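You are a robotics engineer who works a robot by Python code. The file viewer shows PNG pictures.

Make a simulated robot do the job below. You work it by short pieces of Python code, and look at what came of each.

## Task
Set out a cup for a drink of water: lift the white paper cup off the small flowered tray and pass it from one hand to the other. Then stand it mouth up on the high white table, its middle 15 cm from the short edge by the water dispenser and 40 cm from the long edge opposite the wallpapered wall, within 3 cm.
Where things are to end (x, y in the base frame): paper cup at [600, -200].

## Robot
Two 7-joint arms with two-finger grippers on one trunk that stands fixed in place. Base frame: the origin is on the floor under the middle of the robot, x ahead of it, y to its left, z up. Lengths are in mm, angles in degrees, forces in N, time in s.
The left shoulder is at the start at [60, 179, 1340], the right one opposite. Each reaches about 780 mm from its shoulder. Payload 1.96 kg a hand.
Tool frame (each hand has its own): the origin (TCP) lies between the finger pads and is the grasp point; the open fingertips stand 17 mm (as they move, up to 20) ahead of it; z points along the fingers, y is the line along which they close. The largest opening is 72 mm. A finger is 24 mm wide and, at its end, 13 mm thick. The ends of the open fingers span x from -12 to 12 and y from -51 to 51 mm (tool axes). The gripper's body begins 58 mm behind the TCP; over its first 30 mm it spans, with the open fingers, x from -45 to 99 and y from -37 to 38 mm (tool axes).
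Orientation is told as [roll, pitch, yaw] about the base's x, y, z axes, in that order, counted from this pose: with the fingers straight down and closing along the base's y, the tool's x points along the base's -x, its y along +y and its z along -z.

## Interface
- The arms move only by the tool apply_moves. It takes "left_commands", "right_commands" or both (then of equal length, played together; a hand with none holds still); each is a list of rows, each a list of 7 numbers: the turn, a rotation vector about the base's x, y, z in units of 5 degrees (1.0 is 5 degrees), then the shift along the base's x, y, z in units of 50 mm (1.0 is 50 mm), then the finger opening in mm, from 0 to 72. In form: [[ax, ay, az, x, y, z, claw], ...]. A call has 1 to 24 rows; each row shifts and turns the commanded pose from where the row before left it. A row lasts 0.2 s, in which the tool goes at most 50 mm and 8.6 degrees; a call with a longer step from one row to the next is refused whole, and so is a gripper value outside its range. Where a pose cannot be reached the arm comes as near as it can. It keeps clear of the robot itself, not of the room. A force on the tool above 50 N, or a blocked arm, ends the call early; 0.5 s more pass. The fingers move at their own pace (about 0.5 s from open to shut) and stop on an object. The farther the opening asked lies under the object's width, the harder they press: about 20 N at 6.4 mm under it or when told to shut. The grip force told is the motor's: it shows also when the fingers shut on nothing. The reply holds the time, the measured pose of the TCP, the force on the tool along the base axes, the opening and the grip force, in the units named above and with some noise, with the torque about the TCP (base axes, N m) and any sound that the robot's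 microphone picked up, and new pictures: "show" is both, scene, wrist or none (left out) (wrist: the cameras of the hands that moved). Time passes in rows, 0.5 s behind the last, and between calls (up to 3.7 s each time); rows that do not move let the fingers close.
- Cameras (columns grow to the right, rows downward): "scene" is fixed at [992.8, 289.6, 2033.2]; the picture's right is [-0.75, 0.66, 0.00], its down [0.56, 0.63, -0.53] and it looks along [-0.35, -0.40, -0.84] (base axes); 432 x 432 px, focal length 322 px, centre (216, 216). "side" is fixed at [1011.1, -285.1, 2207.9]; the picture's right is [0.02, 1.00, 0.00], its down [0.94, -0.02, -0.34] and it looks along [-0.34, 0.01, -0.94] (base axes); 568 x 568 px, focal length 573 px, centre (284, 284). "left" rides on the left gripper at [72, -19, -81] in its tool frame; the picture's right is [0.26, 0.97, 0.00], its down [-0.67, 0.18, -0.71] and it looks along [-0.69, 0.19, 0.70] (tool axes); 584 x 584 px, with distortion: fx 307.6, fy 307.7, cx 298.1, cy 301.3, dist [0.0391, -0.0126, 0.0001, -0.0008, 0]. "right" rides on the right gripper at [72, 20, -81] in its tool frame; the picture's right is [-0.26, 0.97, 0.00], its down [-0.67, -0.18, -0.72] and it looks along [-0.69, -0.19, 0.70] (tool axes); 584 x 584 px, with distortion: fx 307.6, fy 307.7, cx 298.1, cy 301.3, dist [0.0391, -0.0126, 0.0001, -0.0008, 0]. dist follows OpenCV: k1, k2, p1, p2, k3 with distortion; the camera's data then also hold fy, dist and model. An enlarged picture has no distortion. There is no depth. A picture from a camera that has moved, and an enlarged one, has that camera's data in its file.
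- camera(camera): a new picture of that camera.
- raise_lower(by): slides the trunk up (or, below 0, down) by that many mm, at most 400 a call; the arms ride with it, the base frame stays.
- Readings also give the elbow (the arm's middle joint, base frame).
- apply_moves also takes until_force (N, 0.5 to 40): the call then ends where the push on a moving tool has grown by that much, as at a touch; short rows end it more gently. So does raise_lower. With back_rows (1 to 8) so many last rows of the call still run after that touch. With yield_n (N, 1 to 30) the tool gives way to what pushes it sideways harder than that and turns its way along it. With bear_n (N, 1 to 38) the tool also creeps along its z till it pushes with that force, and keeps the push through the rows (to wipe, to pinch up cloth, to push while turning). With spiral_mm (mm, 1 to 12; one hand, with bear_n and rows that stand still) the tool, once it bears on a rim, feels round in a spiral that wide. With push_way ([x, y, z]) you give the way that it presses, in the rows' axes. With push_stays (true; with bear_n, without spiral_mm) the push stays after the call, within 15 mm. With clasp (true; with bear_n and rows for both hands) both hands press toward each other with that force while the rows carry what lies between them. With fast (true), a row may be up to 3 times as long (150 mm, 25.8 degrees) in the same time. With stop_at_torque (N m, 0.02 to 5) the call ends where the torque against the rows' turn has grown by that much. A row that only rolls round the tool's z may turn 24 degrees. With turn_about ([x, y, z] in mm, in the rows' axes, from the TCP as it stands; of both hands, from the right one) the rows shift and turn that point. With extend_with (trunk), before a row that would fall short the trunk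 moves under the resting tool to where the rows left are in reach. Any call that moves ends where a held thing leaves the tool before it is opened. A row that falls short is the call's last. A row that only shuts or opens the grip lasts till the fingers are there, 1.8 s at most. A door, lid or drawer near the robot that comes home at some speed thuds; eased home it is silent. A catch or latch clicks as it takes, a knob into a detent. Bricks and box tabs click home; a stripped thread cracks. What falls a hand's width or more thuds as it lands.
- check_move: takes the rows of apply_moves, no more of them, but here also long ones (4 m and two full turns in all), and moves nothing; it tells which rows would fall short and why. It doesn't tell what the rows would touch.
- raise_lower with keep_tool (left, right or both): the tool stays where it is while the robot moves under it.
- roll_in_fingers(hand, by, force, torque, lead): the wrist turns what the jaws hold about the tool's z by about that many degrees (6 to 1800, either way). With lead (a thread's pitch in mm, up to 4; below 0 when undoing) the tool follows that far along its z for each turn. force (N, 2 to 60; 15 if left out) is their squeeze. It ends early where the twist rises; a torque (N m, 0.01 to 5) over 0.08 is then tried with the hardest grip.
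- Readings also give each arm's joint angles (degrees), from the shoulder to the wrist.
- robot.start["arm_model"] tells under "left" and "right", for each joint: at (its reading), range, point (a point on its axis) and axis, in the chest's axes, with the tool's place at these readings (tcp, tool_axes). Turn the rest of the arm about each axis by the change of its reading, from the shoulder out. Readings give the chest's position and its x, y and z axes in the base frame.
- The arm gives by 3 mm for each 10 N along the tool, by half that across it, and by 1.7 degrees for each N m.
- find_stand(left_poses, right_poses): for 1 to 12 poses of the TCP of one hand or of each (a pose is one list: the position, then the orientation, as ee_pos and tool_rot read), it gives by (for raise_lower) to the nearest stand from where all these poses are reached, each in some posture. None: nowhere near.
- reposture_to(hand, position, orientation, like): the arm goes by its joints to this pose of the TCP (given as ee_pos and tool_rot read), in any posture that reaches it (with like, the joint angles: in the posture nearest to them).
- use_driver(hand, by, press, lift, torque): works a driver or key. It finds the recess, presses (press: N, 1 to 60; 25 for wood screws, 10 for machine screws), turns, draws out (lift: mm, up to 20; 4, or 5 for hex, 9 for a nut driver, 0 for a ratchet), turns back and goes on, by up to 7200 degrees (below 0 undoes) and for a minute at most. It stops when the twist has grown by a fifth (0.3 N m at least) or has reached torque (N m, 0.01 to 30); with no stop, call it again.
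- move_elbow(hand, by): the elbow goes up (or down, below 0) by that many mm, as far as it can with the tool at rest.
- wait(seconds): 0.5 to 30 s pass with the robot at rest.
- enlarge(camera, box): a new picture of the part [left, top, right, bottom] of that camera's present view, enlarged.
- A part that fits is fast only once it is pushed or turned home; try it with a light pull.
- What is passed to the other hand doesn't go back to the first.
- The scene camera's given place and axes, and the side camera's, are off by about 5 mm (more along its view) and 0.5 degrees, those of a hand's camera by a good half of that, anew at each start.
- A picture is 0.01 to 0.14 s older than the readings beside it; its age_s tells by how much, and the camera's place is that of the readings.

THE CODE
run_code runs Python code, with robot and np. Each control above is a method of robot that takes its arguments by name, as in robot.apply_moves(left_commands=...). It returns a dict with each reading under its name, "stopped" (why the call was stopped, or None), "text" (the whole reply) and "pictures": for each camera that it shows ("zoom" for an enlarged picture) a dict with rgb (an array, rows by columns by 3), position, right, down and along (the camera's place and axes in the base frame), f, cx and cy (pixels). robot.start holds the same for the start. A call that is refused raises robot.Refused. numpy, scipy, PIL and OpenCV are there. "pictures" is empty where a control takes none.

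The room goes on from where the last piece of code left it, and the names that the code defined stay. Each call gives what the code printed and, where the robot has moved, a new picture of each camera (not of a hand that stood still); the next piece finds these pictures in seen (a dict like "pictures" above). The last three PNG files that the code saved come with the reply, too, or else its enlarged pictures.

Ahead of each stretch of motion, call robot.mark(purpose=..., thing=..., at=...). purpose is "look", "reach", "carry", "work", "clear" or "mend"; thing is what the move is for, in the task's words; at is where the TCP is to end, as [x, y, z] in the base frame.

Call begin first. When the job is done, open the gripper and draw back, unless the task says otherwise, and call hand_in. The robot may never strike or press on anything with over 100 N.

Request:
begin()

```text
The code runs in /workdir/runs/start0.
time_s: 0.0
left_ee_pos: [463.3, -39.4, 1354.1]
left_tool_rot: [0.1, 0.1, 0.0]
left_contact_force: [0.3, 1.0, 0.1]
left_moment: [0.01, 0.02, -0.01]
left_grip_width: 72.0
left_gripper_force: 0.1
left_joint angles: [15.0, 40.9, 69.3, 77.6, 142.1, -86.2, -128.7]
left_elbow: [246.6, 199.3, 1535.7]
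right_ee_pos: [231.9, -692.6, 1334.0]
right_tool_rot: [0.0, 0.1, 0.0]
right_contact_force: [0.3, 0.4, 0.1]
right_moment: [-0.01, -0.02, -0.02]
right_grip_width: 72.0
right_gripper_force: 0.0
right_joint angles: [52.6, 56.8, -54.5, 41.6, -136.8, -95.0, 94.5]
right_elbow: [179.9, -382.2, 1471.3]
trunk travel left (down, up): [-885.0, 105.0]
chest position: [1.8, -2.9, 1339.8]
chest axes: [[1.0, -0.0004, -0.0016], [0.0004, 1.0, 0.0018], [0.0016, -0.0018, 1.0]]
at 0 s; pictures: scene, right, left, side
```

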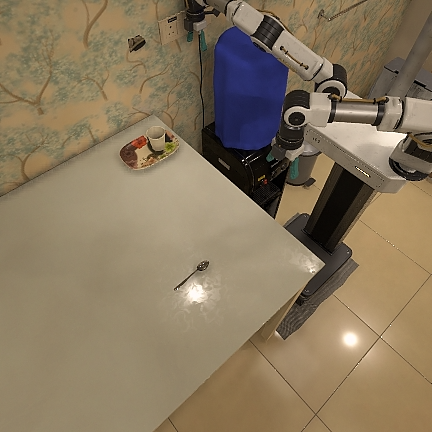

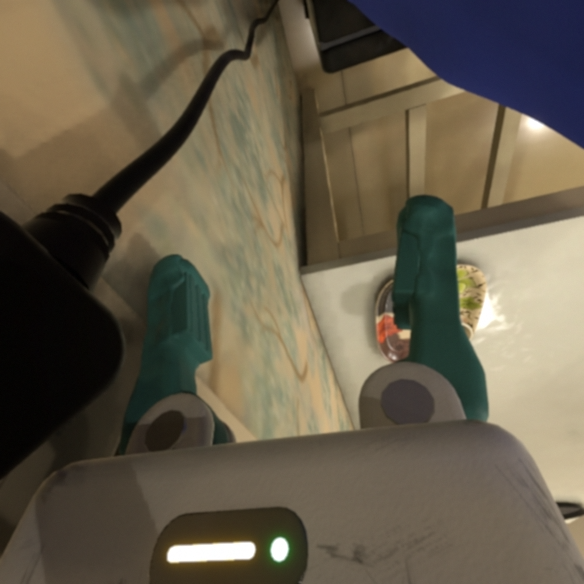

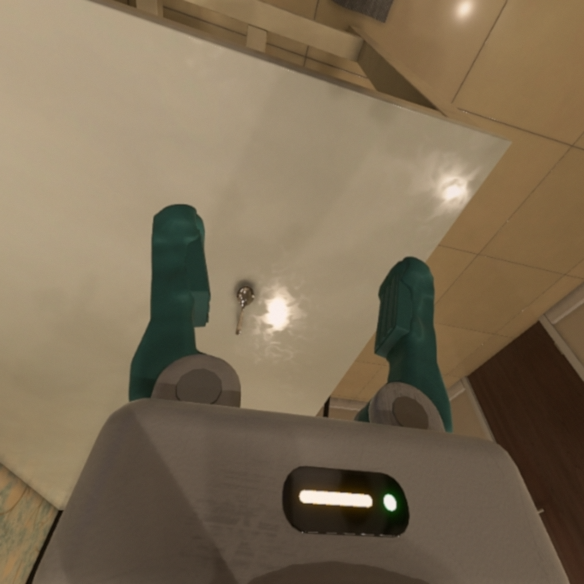

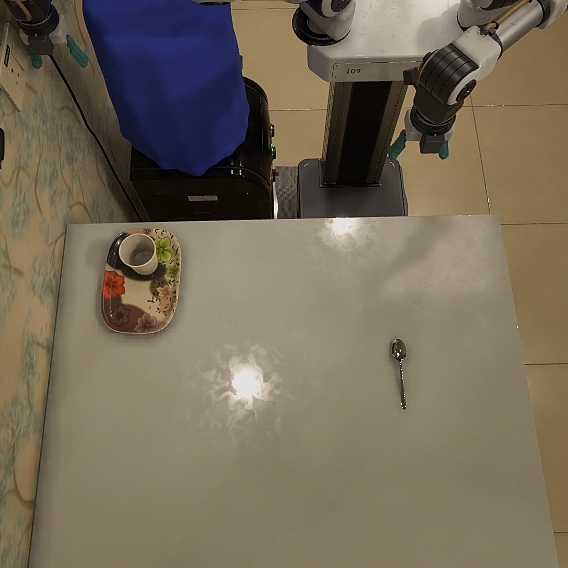

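```python
import json
from PIL import Image
s=robot.start
print(s.keys())
print(json.dumps(s['arm_model'],default=lambda o:o.tolist() if hasattr(o,'tolist') else str(o)))
for k,p in s['pictures'].items():
    print(k,{a:b for a,b in p.items() if a!='rgb'})
z1=robot.enlarge(camera='side',box=[90,210,200,320])
z2=robot.enlarge(camera='scene',box=[110,105,190,185])
for z in (z1,z2):
    p=z['pictures']['zoom']; print({a:b for a,b in p.items() if a!='rgb'},p['rgb'].shape)
Image.fromarray(z1['pictures']['zoom']['rgb']).save('z1.png')
Image.fromarray(z2['pictures']['zoom']['rgb']).save('z2.png')
```

```text
dict_keys(['stopped', 'text', 'time_s', 'left_ee_pos', 'left_tool_rot', 'left_contact_force', 'left_moment', 'left_grip_width', 'left_gripper_force', 'left_joint angles', 'left_elbow', 'right_ee_pos', 'right_tool_rot', 'right_contact_force', 'right_moment', 'right_grip_width', 'right_gripper_force', 'right_joint angles', 'right_elbow', 'trunk travel left (down, up)', 'chest position', 'chest axes', 'pictures', 'arm_model'])
{"left": {"at": [14.96, 40.9, 69.28, 77.65, 142.13, -86.22, -128.68], "range": [[-129.0, 129.0], [-18.0, 155.0], [-147.0, 147.0], [2.0, 147.0], [-164.0, 164.0], [-115.0, 55.0], [-172.0, 172.0]], "point": [[58.0, 180.8, -99.8], [57.9, 181.0, 0.2], [109.0, 194.8, 61.4], [245.6, 198.2, 196.4], [325.7, 132.0, 217.4], [458.5, -33.8, 204.2], [458.6, -34.0, 134.2]], "axis": [[-0.0016, 0.0018, 1.0], [-0.2582, 0.9661, -0.0022], [-0.6314, -0.1705, -0.7565], [0.5926, 0.5232, -0.6124], [-0.6237, 0.7792, 0.0622], [-0.7807, -0.6249, -0.0002], [-0.0025, 0.0027, 1.0]], "slides": [false, false, false, false, false, false, false], "tcp": [458.9, -34.3, 16.2], "tool_axes": [[-1.0, 0.0, -0.0025], [0.0, 1.0, -0.0027], [0.0025, -0.0027, -1.0]]}, "right": {"at": [52.56, 56.77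, -54.55, 41.59, -136.82, -94.98, 94.53], "range": [[-129.0, 129.0], [-18.0, 155.0], [-147.0, 147.0], [2.0, 147.0], [-164.0, 164.0], [-115.0, 55.0], [-172.0, 172.0]], "point": [[58.0, -176.3, -99.2], [57.9, -176.1, 0.8], [99.0, -229.8, 45.3], [179.3, -380.9, 132.5], [210.6, -476.3, 166.6], [227.4, -687.6, 185.7], [227.6, -687.8, 115.7]], "axis": [[0.0016, -0.0018, -1.0], [0.794, 0.608, 0.0001], [0.5077, -0.6631, 0.55], [0.733, -0.003, -0.6802], [0.0792, -0.9928, 0.0897], [-0.9968, -0.0797, -0.0017], [0.002, -0.0027, -1.0]], "slides": [false, false, false, false, false, false, false], "tcp": [227.8, -688.1, -2.3], "tool_axes": [[-1.0, -0.0008, -0.002], [-0.0008, 1.0, -0.0027], [0.002, -0.0027, -1.0]]}}
scene {'position': array([ 992.8,  289.6, 2033.2]), 'right': array([-0.7496,  0.6619,  0.    ]), 'down': array([ 0.5593,  0.6334, -0.5348]), 'along': array([-0.354 , -0.4009, -0.845 ]), 'f': 322.4, 'cx': 216.0, 'cy': 216.0, 'age_s': 0.065}
right {'position': array([ 161.3, -674.3, 1415. ]), 'right': array([ 2.623e-01,  9.650e-01, -2.000e-04]), 'down': array([ 0.6755, -0.1835,  0.7141]), 'along': array([ 0.689 , -0.1876, -0.7   ]), 'f': 307.6, 'cx': 298.1, 'cy': 301.3, 'fy': 307.7, 'dist': array([ 0.0391, -0.0126,  0.0001, -0.0008,  0.    ]), 'model': 'radial', 'age_s': 0.027}
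left {'position': array([ 391.3,  -57.9, 1435. ]), 'right': array([-2.633e-01,  9.647e-01,  8.000e-04]), 'down': array([0.6749, 0.1836, 0.7148]), 'along': array([ 0.6894,  0.1887, -0.6993]), 'f': 307.6, 'cx': 298.1, 'cy': 301.3, 'fy': 307.7, 'dist': array([ 0.0391, -0.0126,  0.0001, -0.0008,  0.    ]), 'model': 'radial', 'age_s': 0.042}
side {'position': array([1011.1, -285.1, 2207.9]), 'right': array([0.0236, 0.9997, 0.    ]), 'down': array([ 0.9413, -0.0222, -0.3367]), 'along': array([-0.3366,  0.0079, -0.9416]), 'f': 573.3, 'cx': 284.0, 'cy': 284.0, 'age_s': 0.081}
{'position': array([1011.1, -285.1, 2207.9]), 'right': array([0.0236, 0.9997, 0.    ]), 'down': array([ 0.9413, -0.0222, -0.3367]), 'along': array([-0.3366,  0.0079, -0.9416]), 'f': 2960.3, 'cx': 1001.7, 'cy': 382.1, 'age_s': 0.081} (568, 568, 3)
{'position': array([ 992.8,  289.6, 2033.2]), 'right': array([-0.7496,  0.6619,  0.    ]), 'down': array([ 0.5593,  0.6334, -0.5348]), 'along': array([-0.354 , -0.4009, -0.845 ]), 'f': 1741.1, 'cx': 572.4, 'cy': 599.4, 'age_s': 0.065} (432, 432, 3)
at 0 s; pictures: z1.png, z2.png
```

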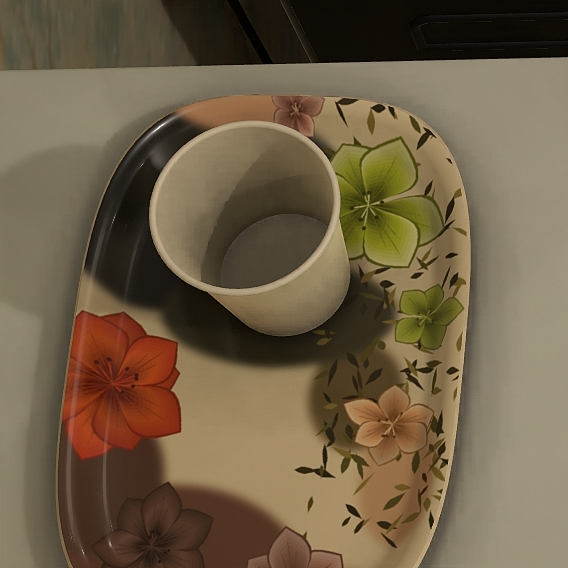

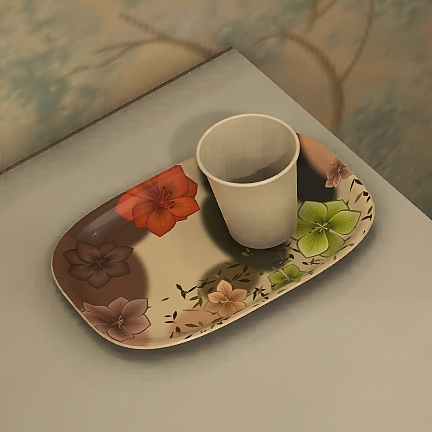

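```python
import cv2
from scipy.spatial.transform import Rotation as Ro
from scipy.optimize import least_squares
def ray(p,u,v):
    if 'dist' in p:
        K=np.array([[p['f'],0,p['cx']],[0,p['fy'],p['cy']],[0,0,1]])
        x,y=cv2.undistortPoints(np.array([[[u,v]]],float),K,np.array(p['dist']))[0,0]
    else: x,y=(u-p['cx'])/p['f'],(v-p['cy'])/p['f']
    d=np.array(p['along'])+x*np.array(p['right'])+y*np.array(p['down'])
    return np.array(p['position'],float),d/np.linalg.norm(d)
def proj(p,P):
    P=np.atleast_2d(P)-p['position']
    z=P@p['along'];x=P@p['right']/z;y=P@p['down']/z
    if 'dist' in p:
        k1,k2,p1,p2,k3=p['dist'];r=x*x+y*y;m=1+k1*r+k2*r*r
        x,y=x*m+2*p1*x*y+p2*(r+2*x*x),y*m+p1*(r+2*y*y)+2*p2*x*y
    return np.c_[p['f']*x+p['cx'],p.get('fy',p['f'])*y+p['cy']]
def tri(*rs):
    A=np.zeros((3,3));b=np.zeros(3)
    for o,d in rs:
        M=np.eye(3)-np.outer(d,d);A+=M;b+=M@o
    P=np.linalg.solve(A,b)
    return P.round(1),[round(float(np.linalg.norm(np.cross(P-o,d))),1) for o,d in rs]
def onz(p,u,v,z):
    o,d=ray(p,u,v);return o+d*(z-o[2])/d[2]
S=s['pictures'];Z1=z1['pictures']['zoom'];Z2=z2['pictures']['zoom']
print('rim c',tri(ray(Z1,245,208),ray(Z2,248,150)))
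print('corner wall',tri(ray(S['side'],67,224),ray(Z2,232,48)))
print('corner left',tri(ray(S['side'],499,214),ray(S['scene'],325,264),ray(S['left'],512,142)))
print('spoon',tri(ray(S['side'],399,350),ray(S['scene'],203,266),ray(S['left'],245,295)))
zs={}
for nm,cam,box in [('a','side',[450,180,545,275]),('b','scene',[290,230,362,302]),('c','side',[0,0,284,284])]:
    zs[nm]=robot.enlarge(camera=cam,box=box)['pictures']['zoom']
    Image.fromarray(zs[nm]['rgb']).save(nm+'.png')
```

```text
rim c (array([ 550. , -567.6, 1150.8]), [4.4, 4.4])
corner wall (array([ 451.9, -745.4, 1075.3]), [3.9, 3.9])
corner left (array([ 448.8,  202.9, 1068.7]), [2.0, 2.5, 0.7])
spoon (array([ 751.3,  -48.5, 1079. ]), [2.4, 2.2, 0.4])
at 0 s; pictures: a.png, b.png, c.png
```

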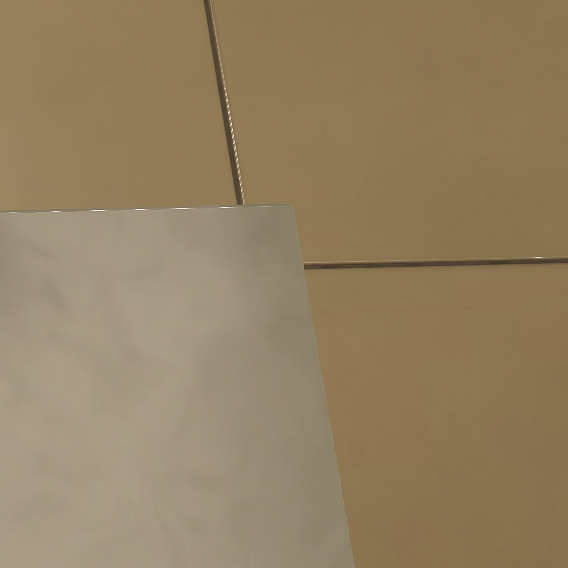

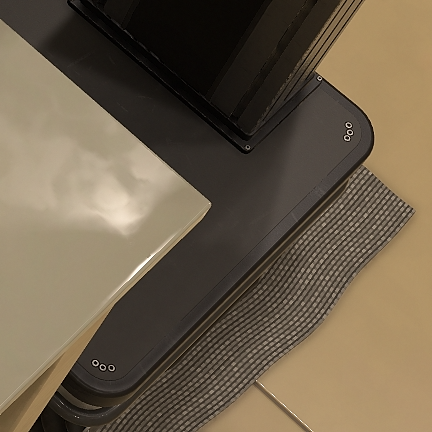

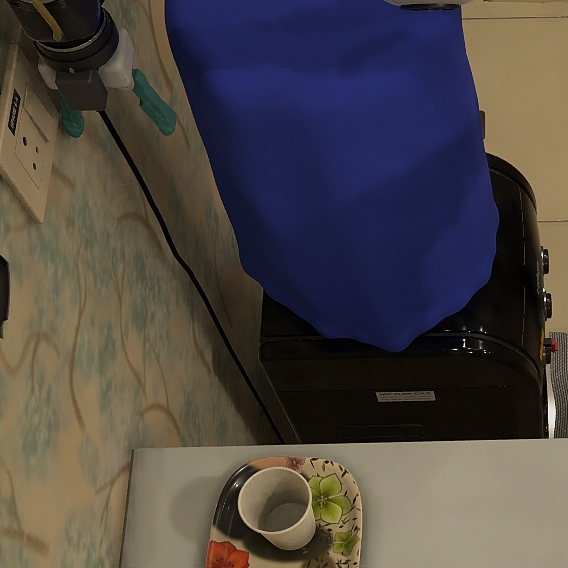

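```python
print('corner left',tri(ray(zs['a'],294,205),ray(zs['b'],211,204)))
for nm,cam,box in [('d','scene',[150,0,350,200]),('e','scene',[115,0,235,120]),('f','side',[0,0,180,180])]:
    zs[nm]=robot.enlarge(camera=cam,box=box)['pictures']['zoom']
    Image.fromarray(zs[nm]['rgb']).resize((zs[nm]['rgb'].shape[1]*2,)*2,Image.LANCZOS).save(nm+'.png')
```

```text
corner left (array([ 449.3,  203.4, 1069.7]), [2.7, 2.7])
at 0 s; pictures: d.png, e.png, f.png
```

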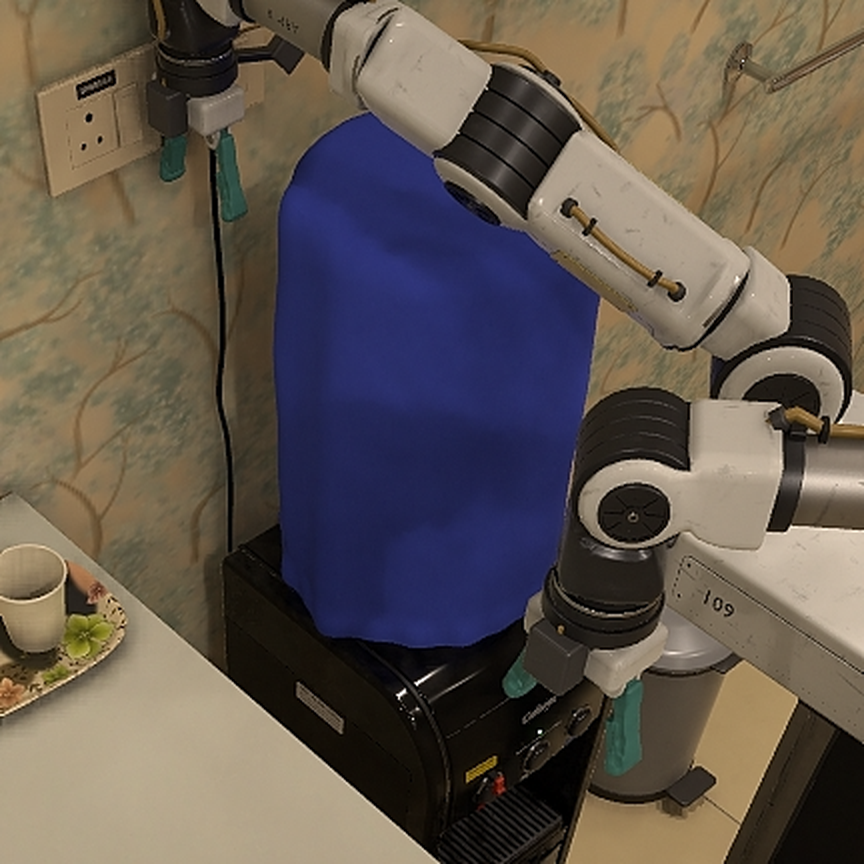

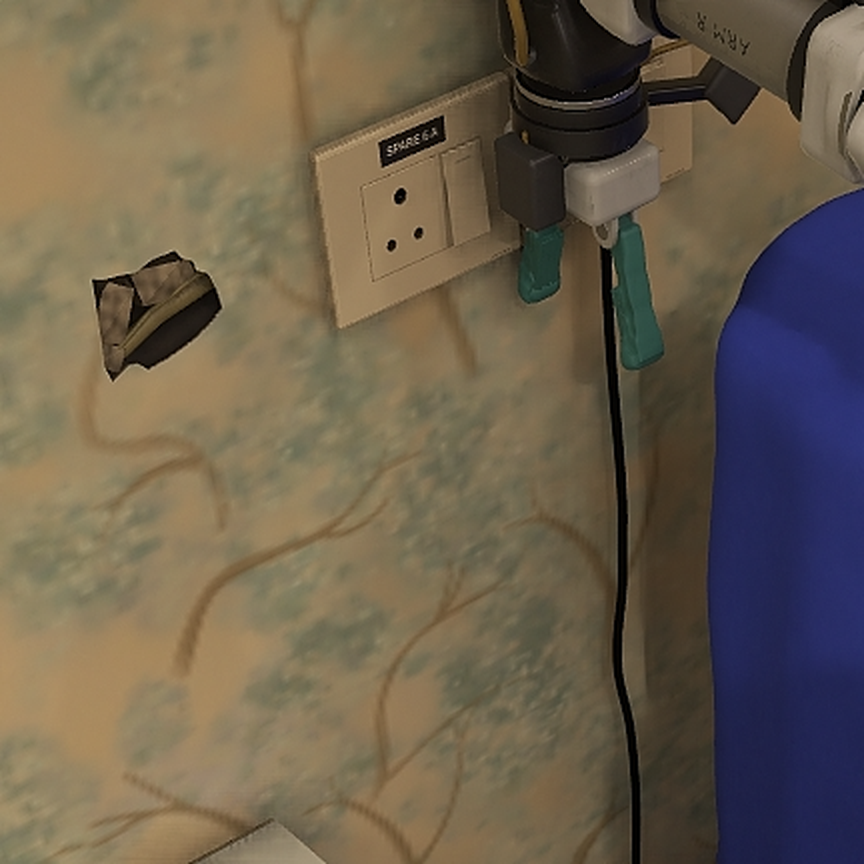

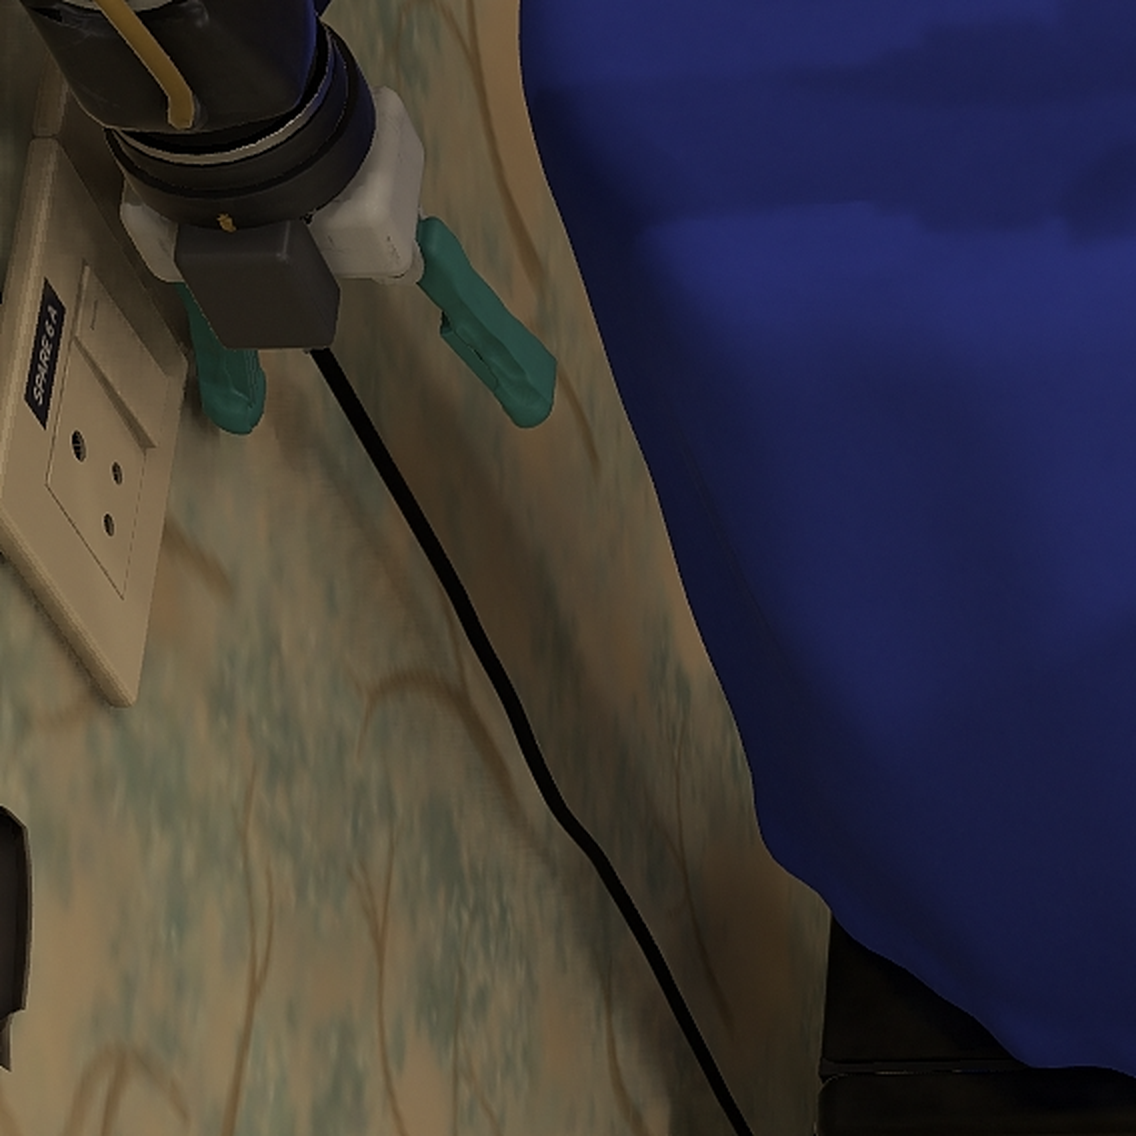

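```python
zs['cupS']=robot.enlarge(camera='side',box=[110,225,170,285])['pictures']['zoom']
zs['cupC']=robot.enlarge(camera='scene',box=[136,118,176,158])['pictures']['zoom']
zs['rf']=robot.enlarge(camera='right',box=[100,130,500,530])['pictures']['zoom']
for nm in ['cupS','cupC','rf']:
    print(zs[nm]['rgb'].shape,zs[nm]['f'])
    Image.fromarray(zs[nm]['rgb']).resize((zs[nm]['rgb'].shape[1]*2,)*2,Image.LANCZOS).save(nm+'.png')
```

```text
(568, 568, 3) 5427.2
(432, 432, 3) 3482.2
(584, 584, 3) 455.5
at 0 s; pictures: cupS.png, cupC.png, rf.png
```

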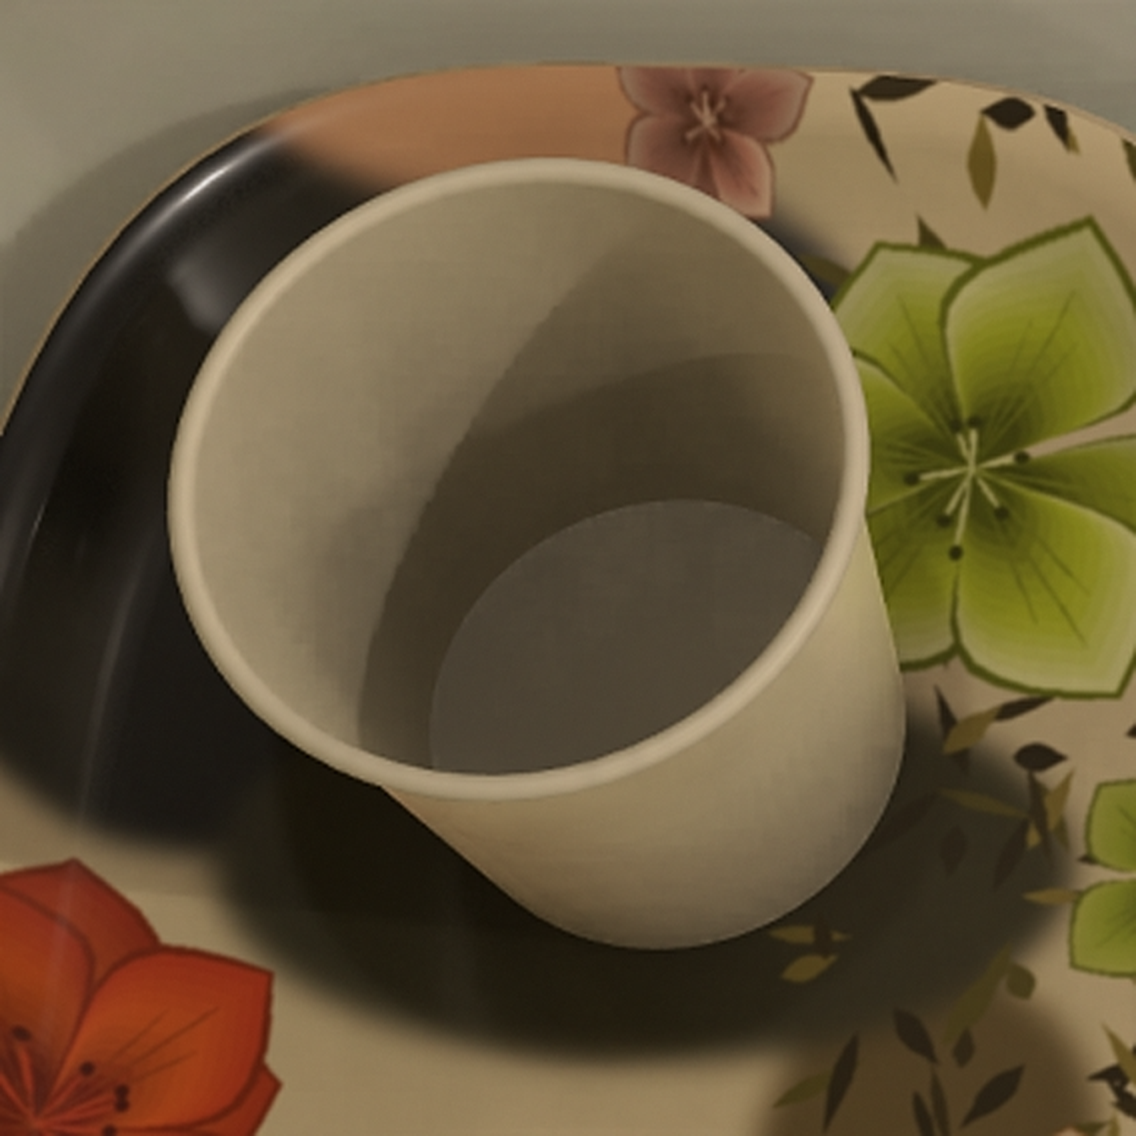

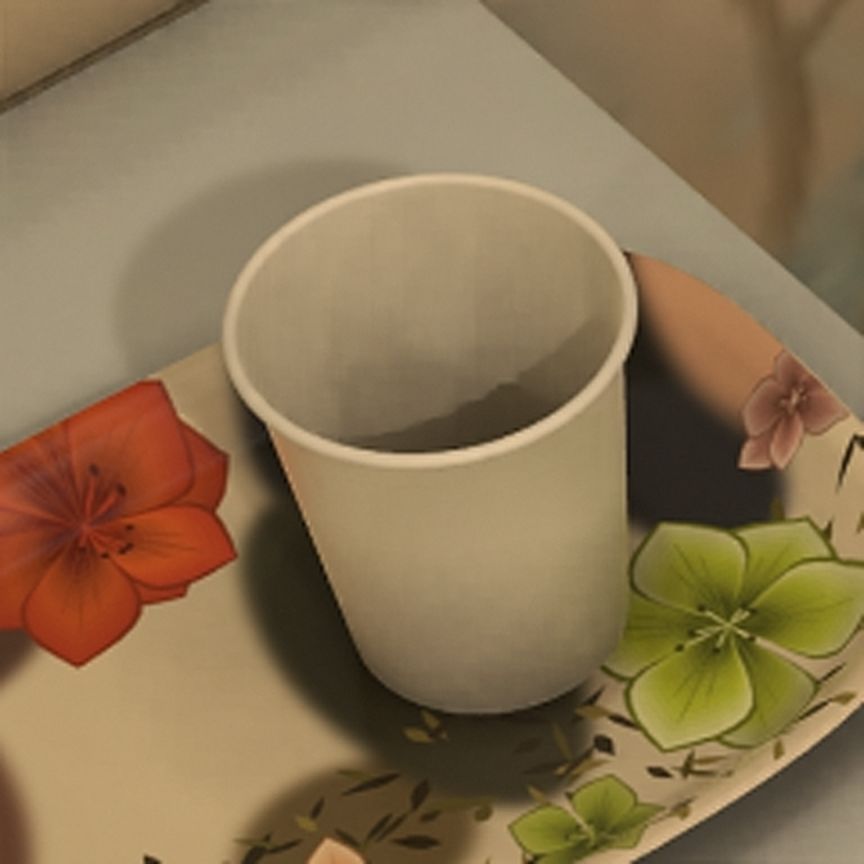

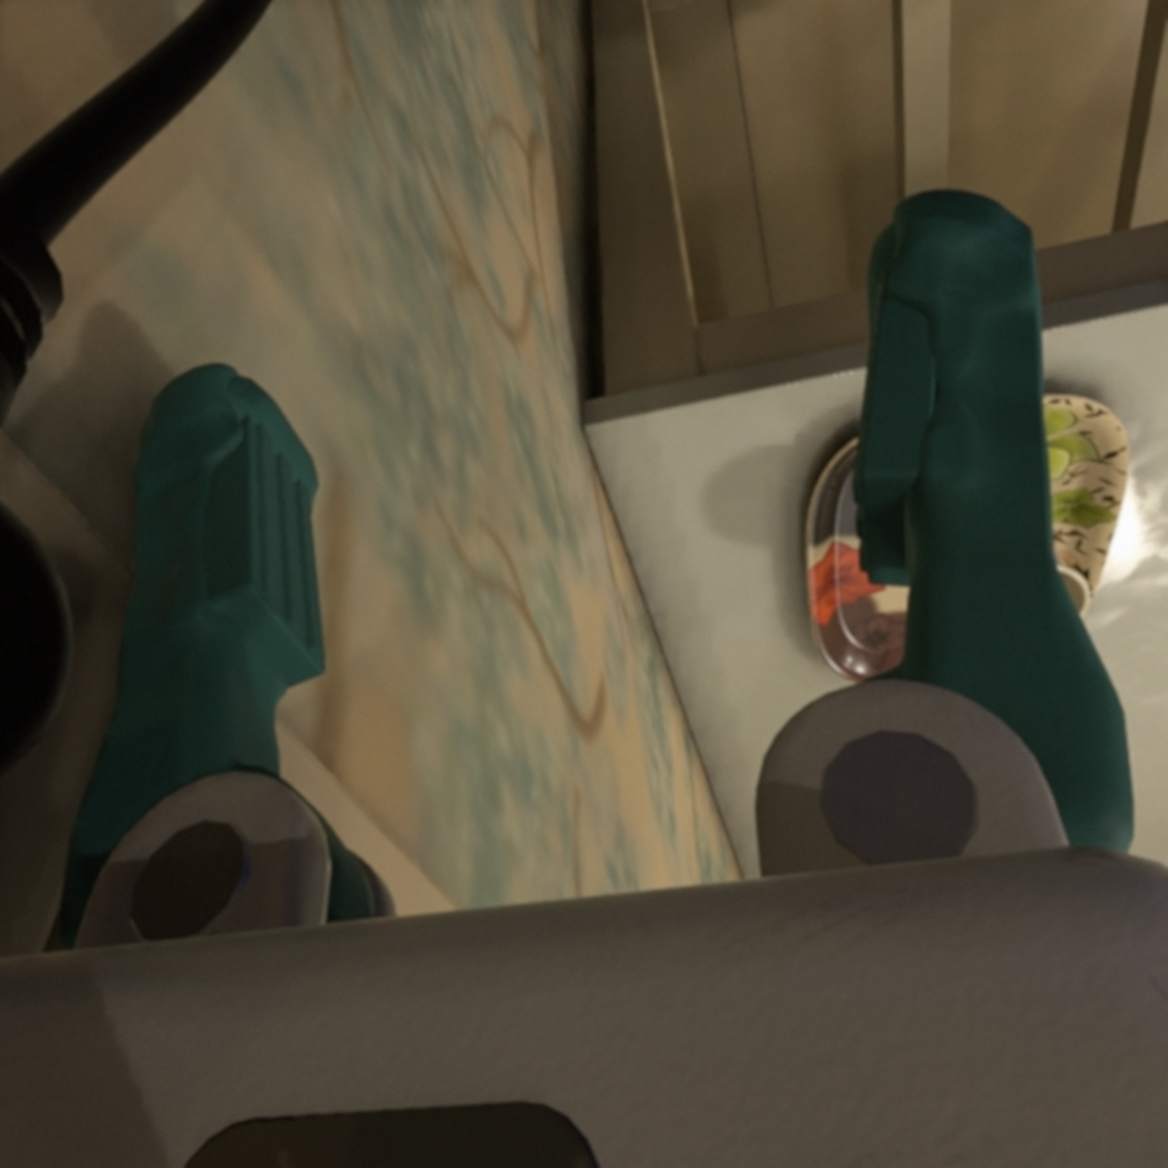

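```python
rimS=np.array([(550,157),(400,187),(280,270),(200,380),(167,500),(200,630),(290,740),(490,802),(640,770),(780,672),(868,450),(830,305),(700,192)])/2
basS=np.array([(530,908),(590,939),(660,949),(740,936),(820,892),(880,820),(904,740)])/2
rimC=np.array([(450,173),(340,195),(260,255),(222,335),(262,418),(410,468),(520,446),(600,392),(637,303),(610,235),(540,188)])/2
basC=np.array([(372,675),(420,705),(475,714),(540,703),(590,675),(620,640)])/2
def circ_res(p,pts,c,r):
    return [np.linalg.norm(onz(p,u,v,c[2])[:2]-c[:2])-r for u,v in pts]
def f(x):
    cx,cy,zt,zb,rt,rb,dx=x
    return np.r_[circ_res(zs['cupS'],rimS,np.array([cx+dx,cy,zt]),rt),circ_res(zs['cupS'],basS,np.array([cx+dx,cy,zb]),rb),
      circ_res(zs['cupC'],rimC,np.array([cx-dx,cy,zt]),rt),circ_res(zs['cupC'],basC,np.array([cx-dx,cy,zb]),rb)]
r=least_squares(f,[550,-568,1150,1073,37,26,0]);print(r.x.round(1),np.abs(r.fun).max())
# tool frame helper
R0=np.diag([-1.,1,-1])
def Rof(rpy): return Ro.from_euler('xyz',rpy,degrees=True).as_matrix()@R0
def rpy(R): return Ro.from_matrix(R@R0.T).as_euler('xyz',degrees=True)
Rr=Rof(s['right_tool_rot']);pr=np.array(s['right_ee_pos'])
def tool_on(u,v,ax,val):
    o,d=ray(zs['rf'],u/2,v/2);o=Rr.T@(o-pr);d=Rr.T@d
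    return (o+d*(val-o[ax])/d[ax]).round(1)
for u,v in [(248,418),(253,592),(324,668),(316,488),(235,372)]: print('pad y=-36',tool_on(u,v,1,-36))
for u,v in [(885,297),(862,475),(900,797),(190,880),(760,800),(330,850),(900,680),(760,878),(400,915),(1130,740),(1040,300)]: print('x=12',(u,v),tool_on(u,v,0,12))
# bottle silhouettes
def vplane(p,u,v):
    o,d=ray(p,u,v);n=np.array([-d[1],d[0]]);n/=np.linalg.norm(n);return o[:2],n
sil=[(zs['d'],278/2,230/2),(zs['d'],275/2,350/2),(zs['d'],597/2,310/2),(zs['d'],580/2,400/2),(zs['c'],175,65),(zs['c'],215,180),(zs['c'],470,70),(zs['c'],485,150)]
def g(x): return [abs((x[:2]-o)@n)-x[2] for o,n in (vplane(*a) for a in sil)]
rb=least_squares(g,[170,-480,140]);print('bottle',rb.x.round(0),rb.fun.round(1))
im=cv2.resize(zs['d']['rgb'],None,fx=2,fy=2);im2=cv2.resize(zs['c']['rgb'],None,fx=2,fy=2)
t=np.linspace(0,2*np.pi,80)
for z,col in [(1300,(255,0,0)),(1350,(0,255,0)),(1400,(255,255,0))]:
    C=np.c_[rb.x[0]+rb.x[2]*np.cos(t),rb.x[1]+rb.x[2]*np.sin(t),z+0*t]
    cv2.polylines(im,[(proj(zs['d'],C)*2).astype(np.int32)],True,col,1)
    cv2.polylines(im2,[(proj(zs['c'],C)*2).astype(np.int32)],True,col,1)
Image.fromarray(im).save('o1.png');Image.fromarray(im2).save('o2.png')
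print('green flower',tri(ray(zs['cupS'],968/2,468/2),ray(zs['cupC'],727/2,628/2)))
print('pink flower',tri(ray(zs['cupS'],707/2,118/2),ray(zs['cupC'],792/2,402/2)))
print('pink edge',tri(ray(zs['cupS'],812/2,73/2),ray(zs['cupC'],848/2,414/2)))
```

```text
[ 550.6 -567.1 1152.7 1079.2   36.9   25.6    4.6] 0.781870530825266
pad y=-36 [ 15.  -36.   -0.9]
pad y=-36 [  5.2 -36.  -18.8]
pad y=-36 [-11.4 -36.  -17.8]
pad y=-36 [ -0.4 -36.    2.6]
pad y=-36 [ 19.4 -36.    2.1]
x=12 (885, 297) [12.  35.1 -0.3]
x=12 (862, 475) [ 12.   27.6 -24.7]
x=12 (900, 797) [ 12.   23.9 -53.5]
x=12 (190, 880) [ 12.  -27.8 -53.4]
x=12 (760, 800) [ 12.   15.  -52.5]
x=12 (330, 850) [ 12.  -16.5 -52.4]
x=12 (900, 680) [ 12.   25.9 -45. ]
x=12 (760, 878) [ 12.   14.3 -57.7]
x=12 (400, 915) [ 12.  -10.2 -57.6]
x=12 (1130, 740) [ 12.   38.3 -51.6]
x=12 (1040, 300) [12.  48.2 -6.2]
bottle [  91. -519.  151.] [-3.6 -0.2 -2.2 -0.7 -3.1  6.7 -2.2  5.3]
green flower (array([ 517.8, -537. , 1075.7]), [4.0, 4.0])
pink flower (array([ 478.6, -566.2, 1086.8]), [4.1, 4.1])
pink edge (array([ 474.5, -553.9, 1089.8]), [4.3, 4.3])
at 0 s; pictures: o1.png, o2.png
```

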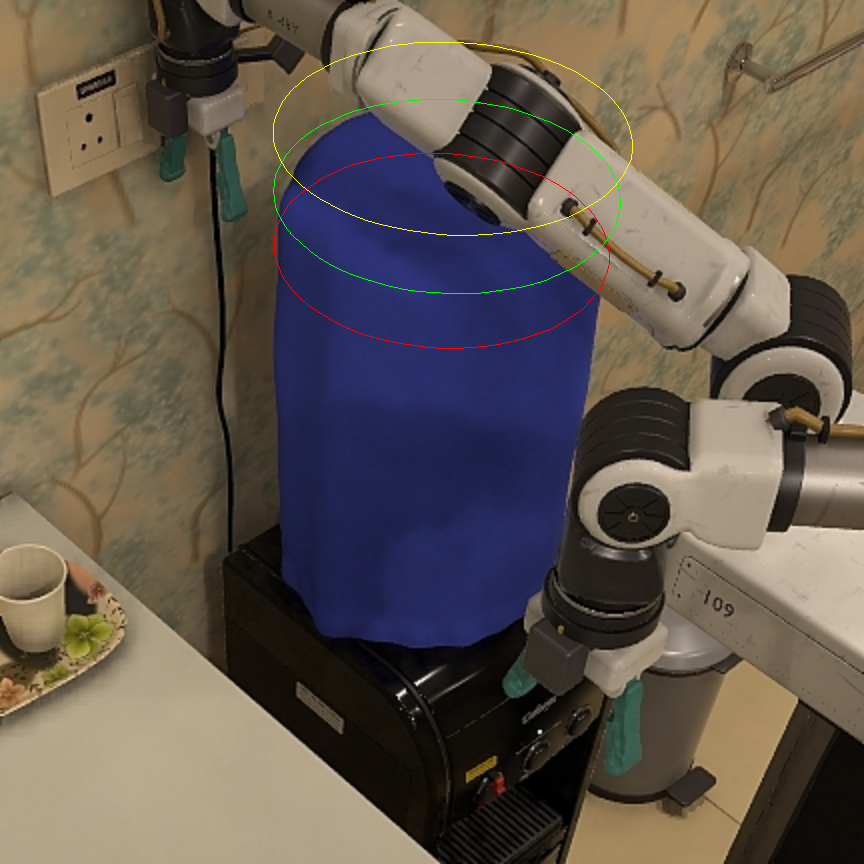

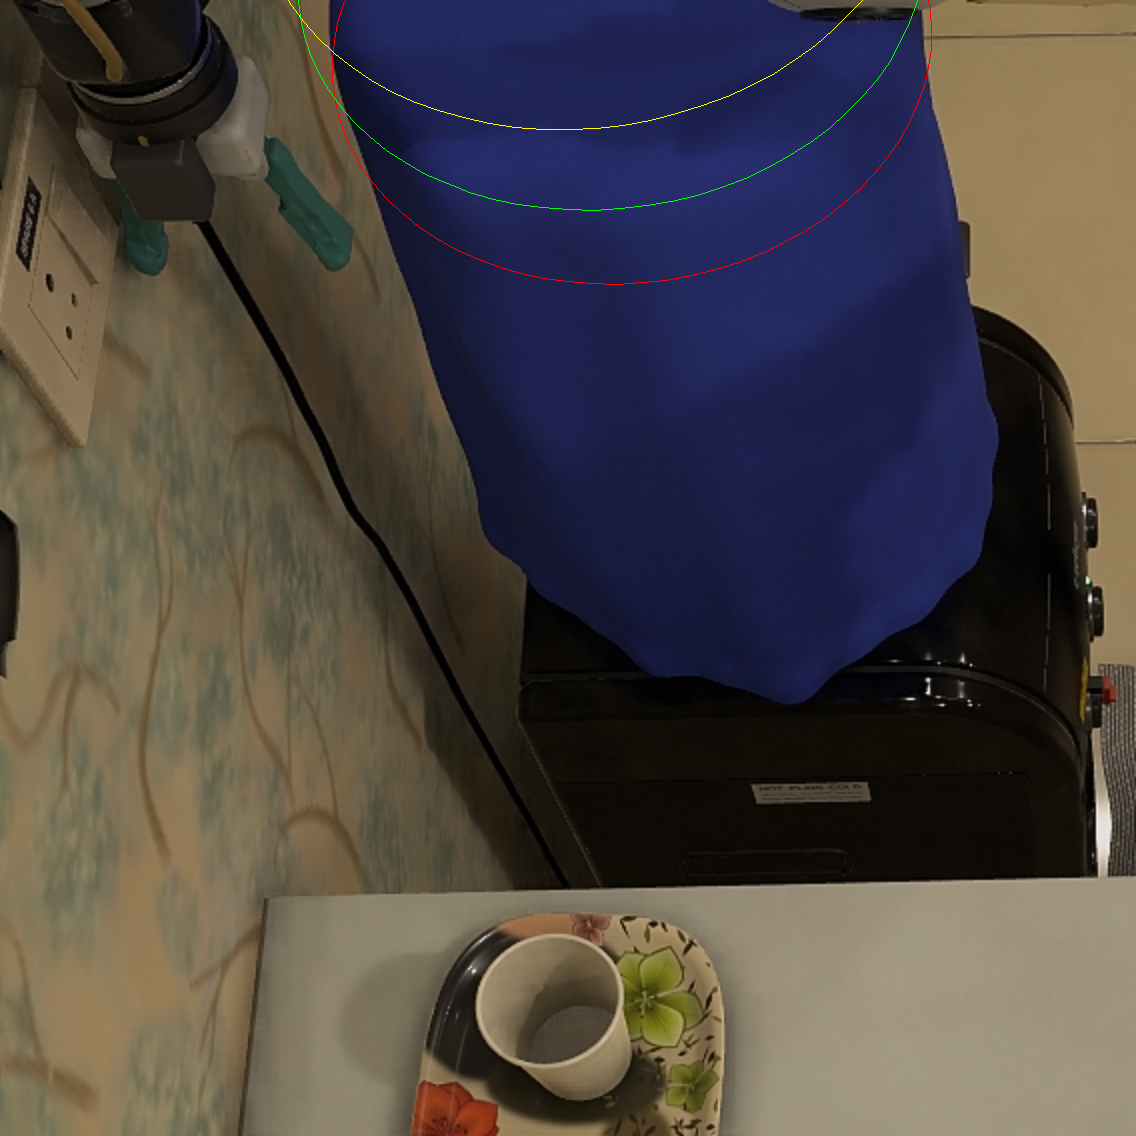

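```python
def tray_(p,u,v,R,t):
    o,d=ray(p,u,v);return R.T@(o-t),R.T@d
M=np.array([1,-1,1.])
def sym(a,b,p=None,R=None,t=None,k=2):
    p=p or zs['rf'];R=Rr if R is None else R;t=pr if t is None else t
    o1,d1=tray_(p,a[0]/k,a[1]/k,R,t);o2,d2=tray_(p,b[0]/k,b[1]/k,R,t)
    return tri((o1*M,d1*M),(o2,d2))
print('pad rear top',sym((253,592),(862,475)))
print('pad rear bottom',sym((324,668),(862,570)))
print('pad front top',sym((248,418),(885,297)))
print('pivot',sym((190,880),(900,797)))
print('tip',sym((232,368),(900,205)))
zs['rf1']=robot.enlarge(camera='right',box=[90,240,290,440])['pictures']['zoom']
zs['rf2']=robot.enlarge(camera='right',box=[330,185,530,385])['pictures']['zoom']
zs['lh']=robot.enlarge(camera='side',box=[370,70,470,170])['pictures']['zoom']
for nm in ['rf1','rf2','lh']:
    a=(255*(zs[nm]['rgb']/255.)**0.6).astype(np.uint8)
    Image.fromarray(a).resize((a.shape[1]*2,)*2,Image.LANCZOS).save(nm+'.png')
```

```text
pad rear top (array([ 16.3,  26.9, -29. ]), [0.2, 0.2])
pad rear bottom (array([  3.3,  26.5, -28.5]), [0.4, 0.4])
pad front top (array([16.2, 34.1, -4.5]), [1.0, 1.0])
pivot (array([ 17.7,  23.3, -56.1]), [0.0, 0.0])
tip (array([18.3, 38.1,  5.5]), [0.3, 0.3])
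at 0 s; pictures: rf1.png, rf2.png, lh.png
```

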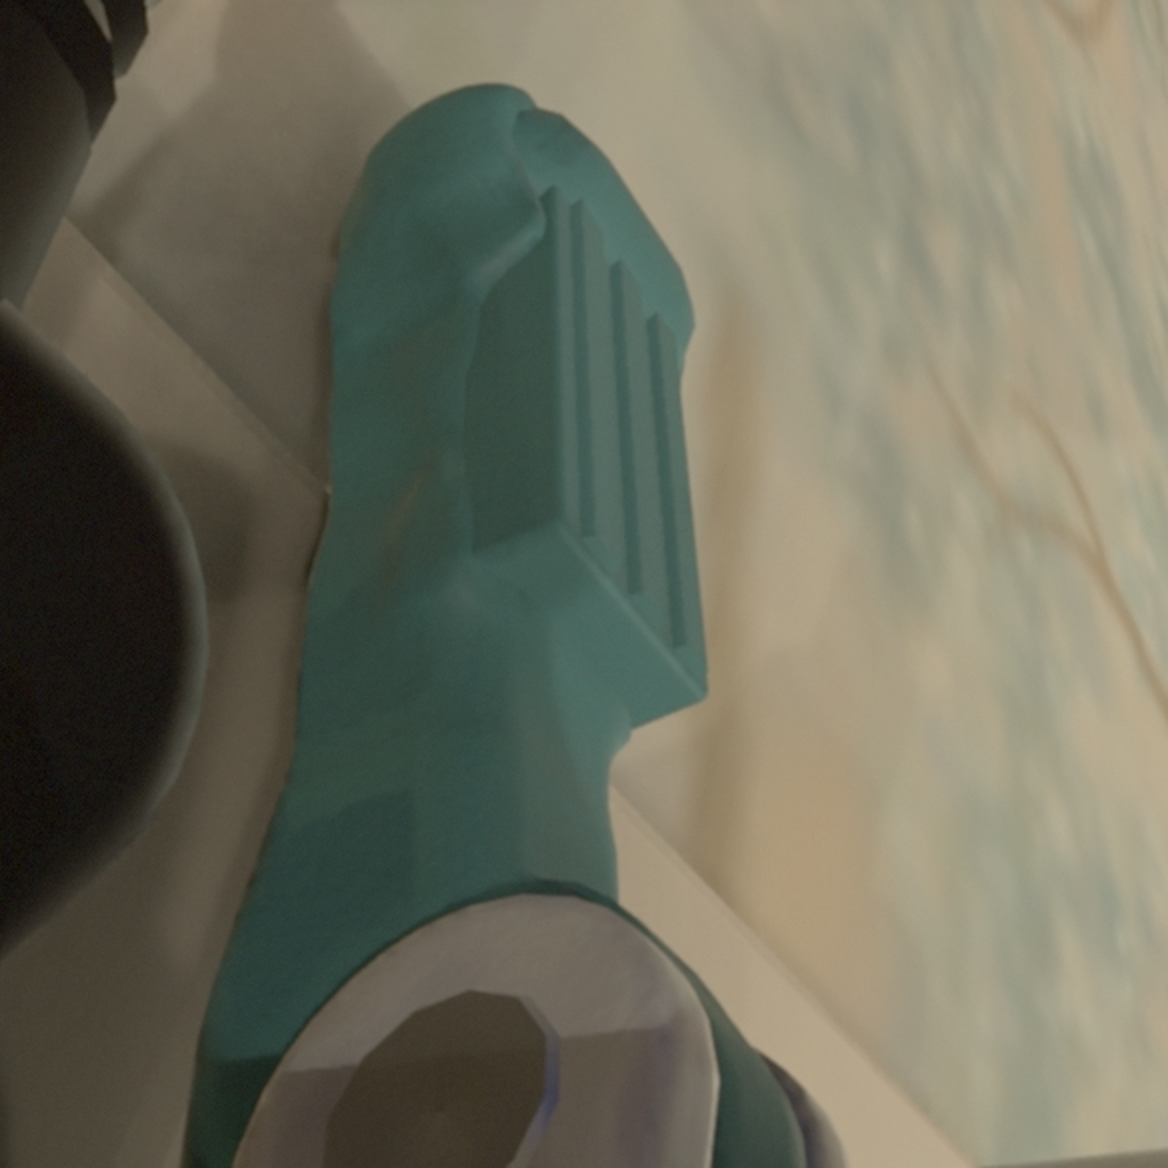

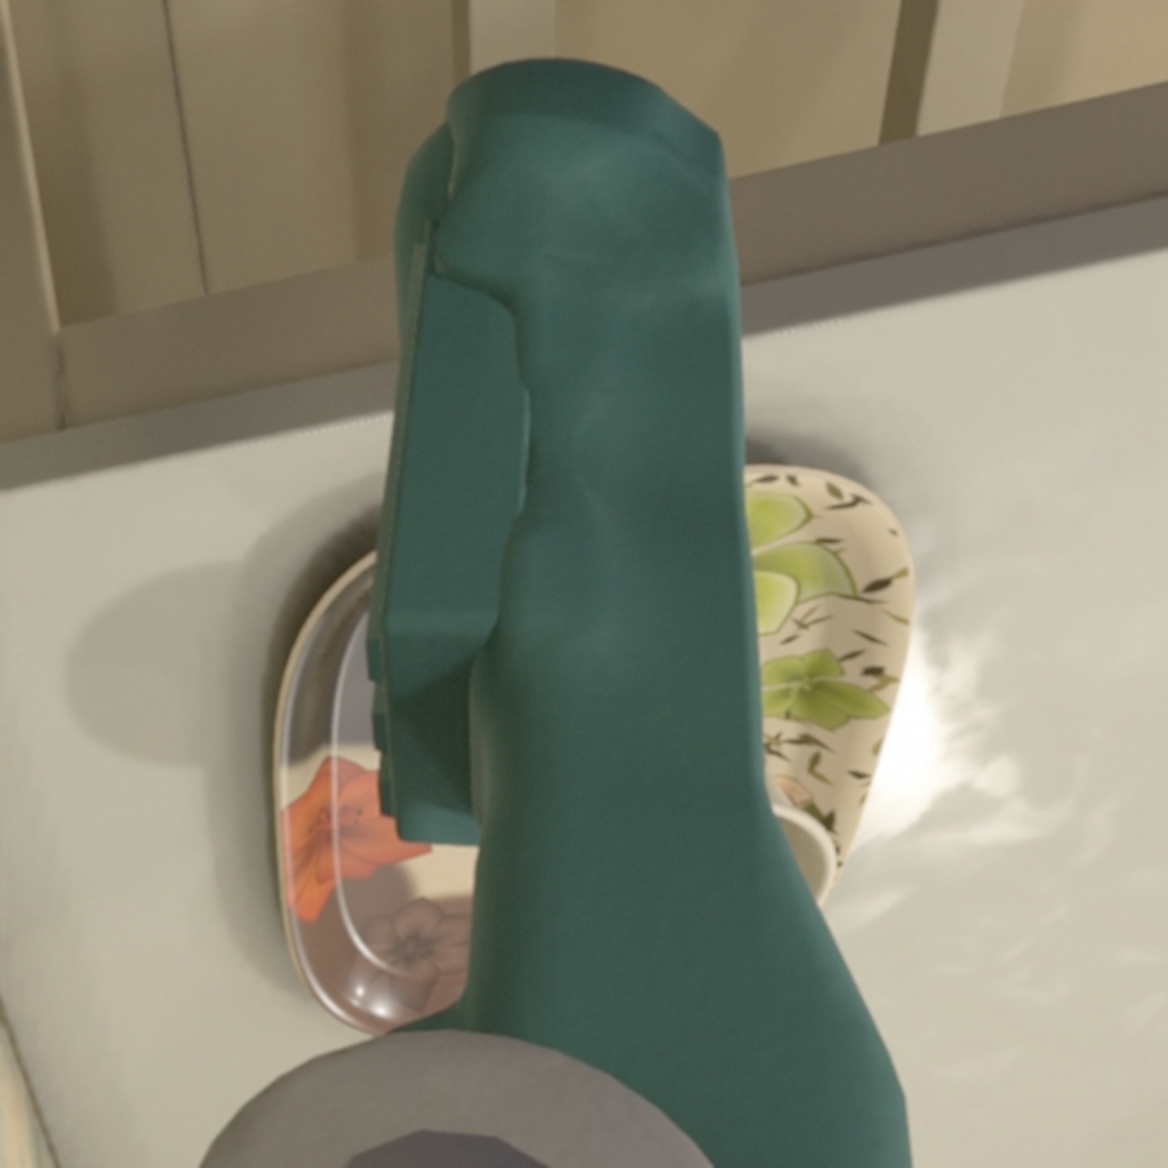

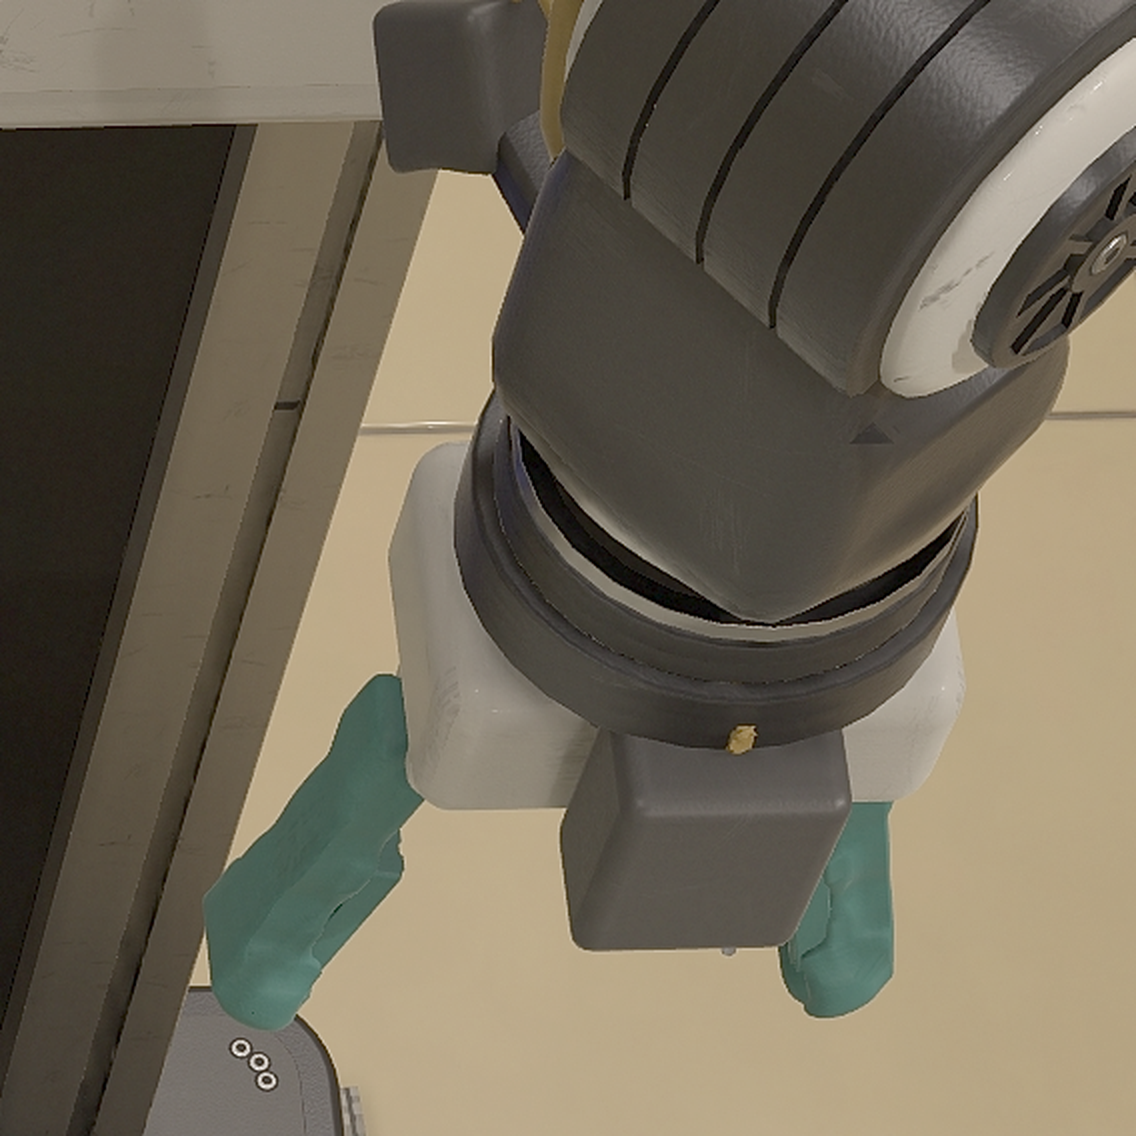

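```python
from scipy.spatial import cKDTree
from matplotlib.path import Path as MP
```

```text
Traceback (most recent call last):
  File "code7", line 3, in <module>
    from matplotlib.path import Path as MP
ModuleNotFoundError: No module named 'matplotlib'
at 0 s; pictures: none, as the robot has not moved
```

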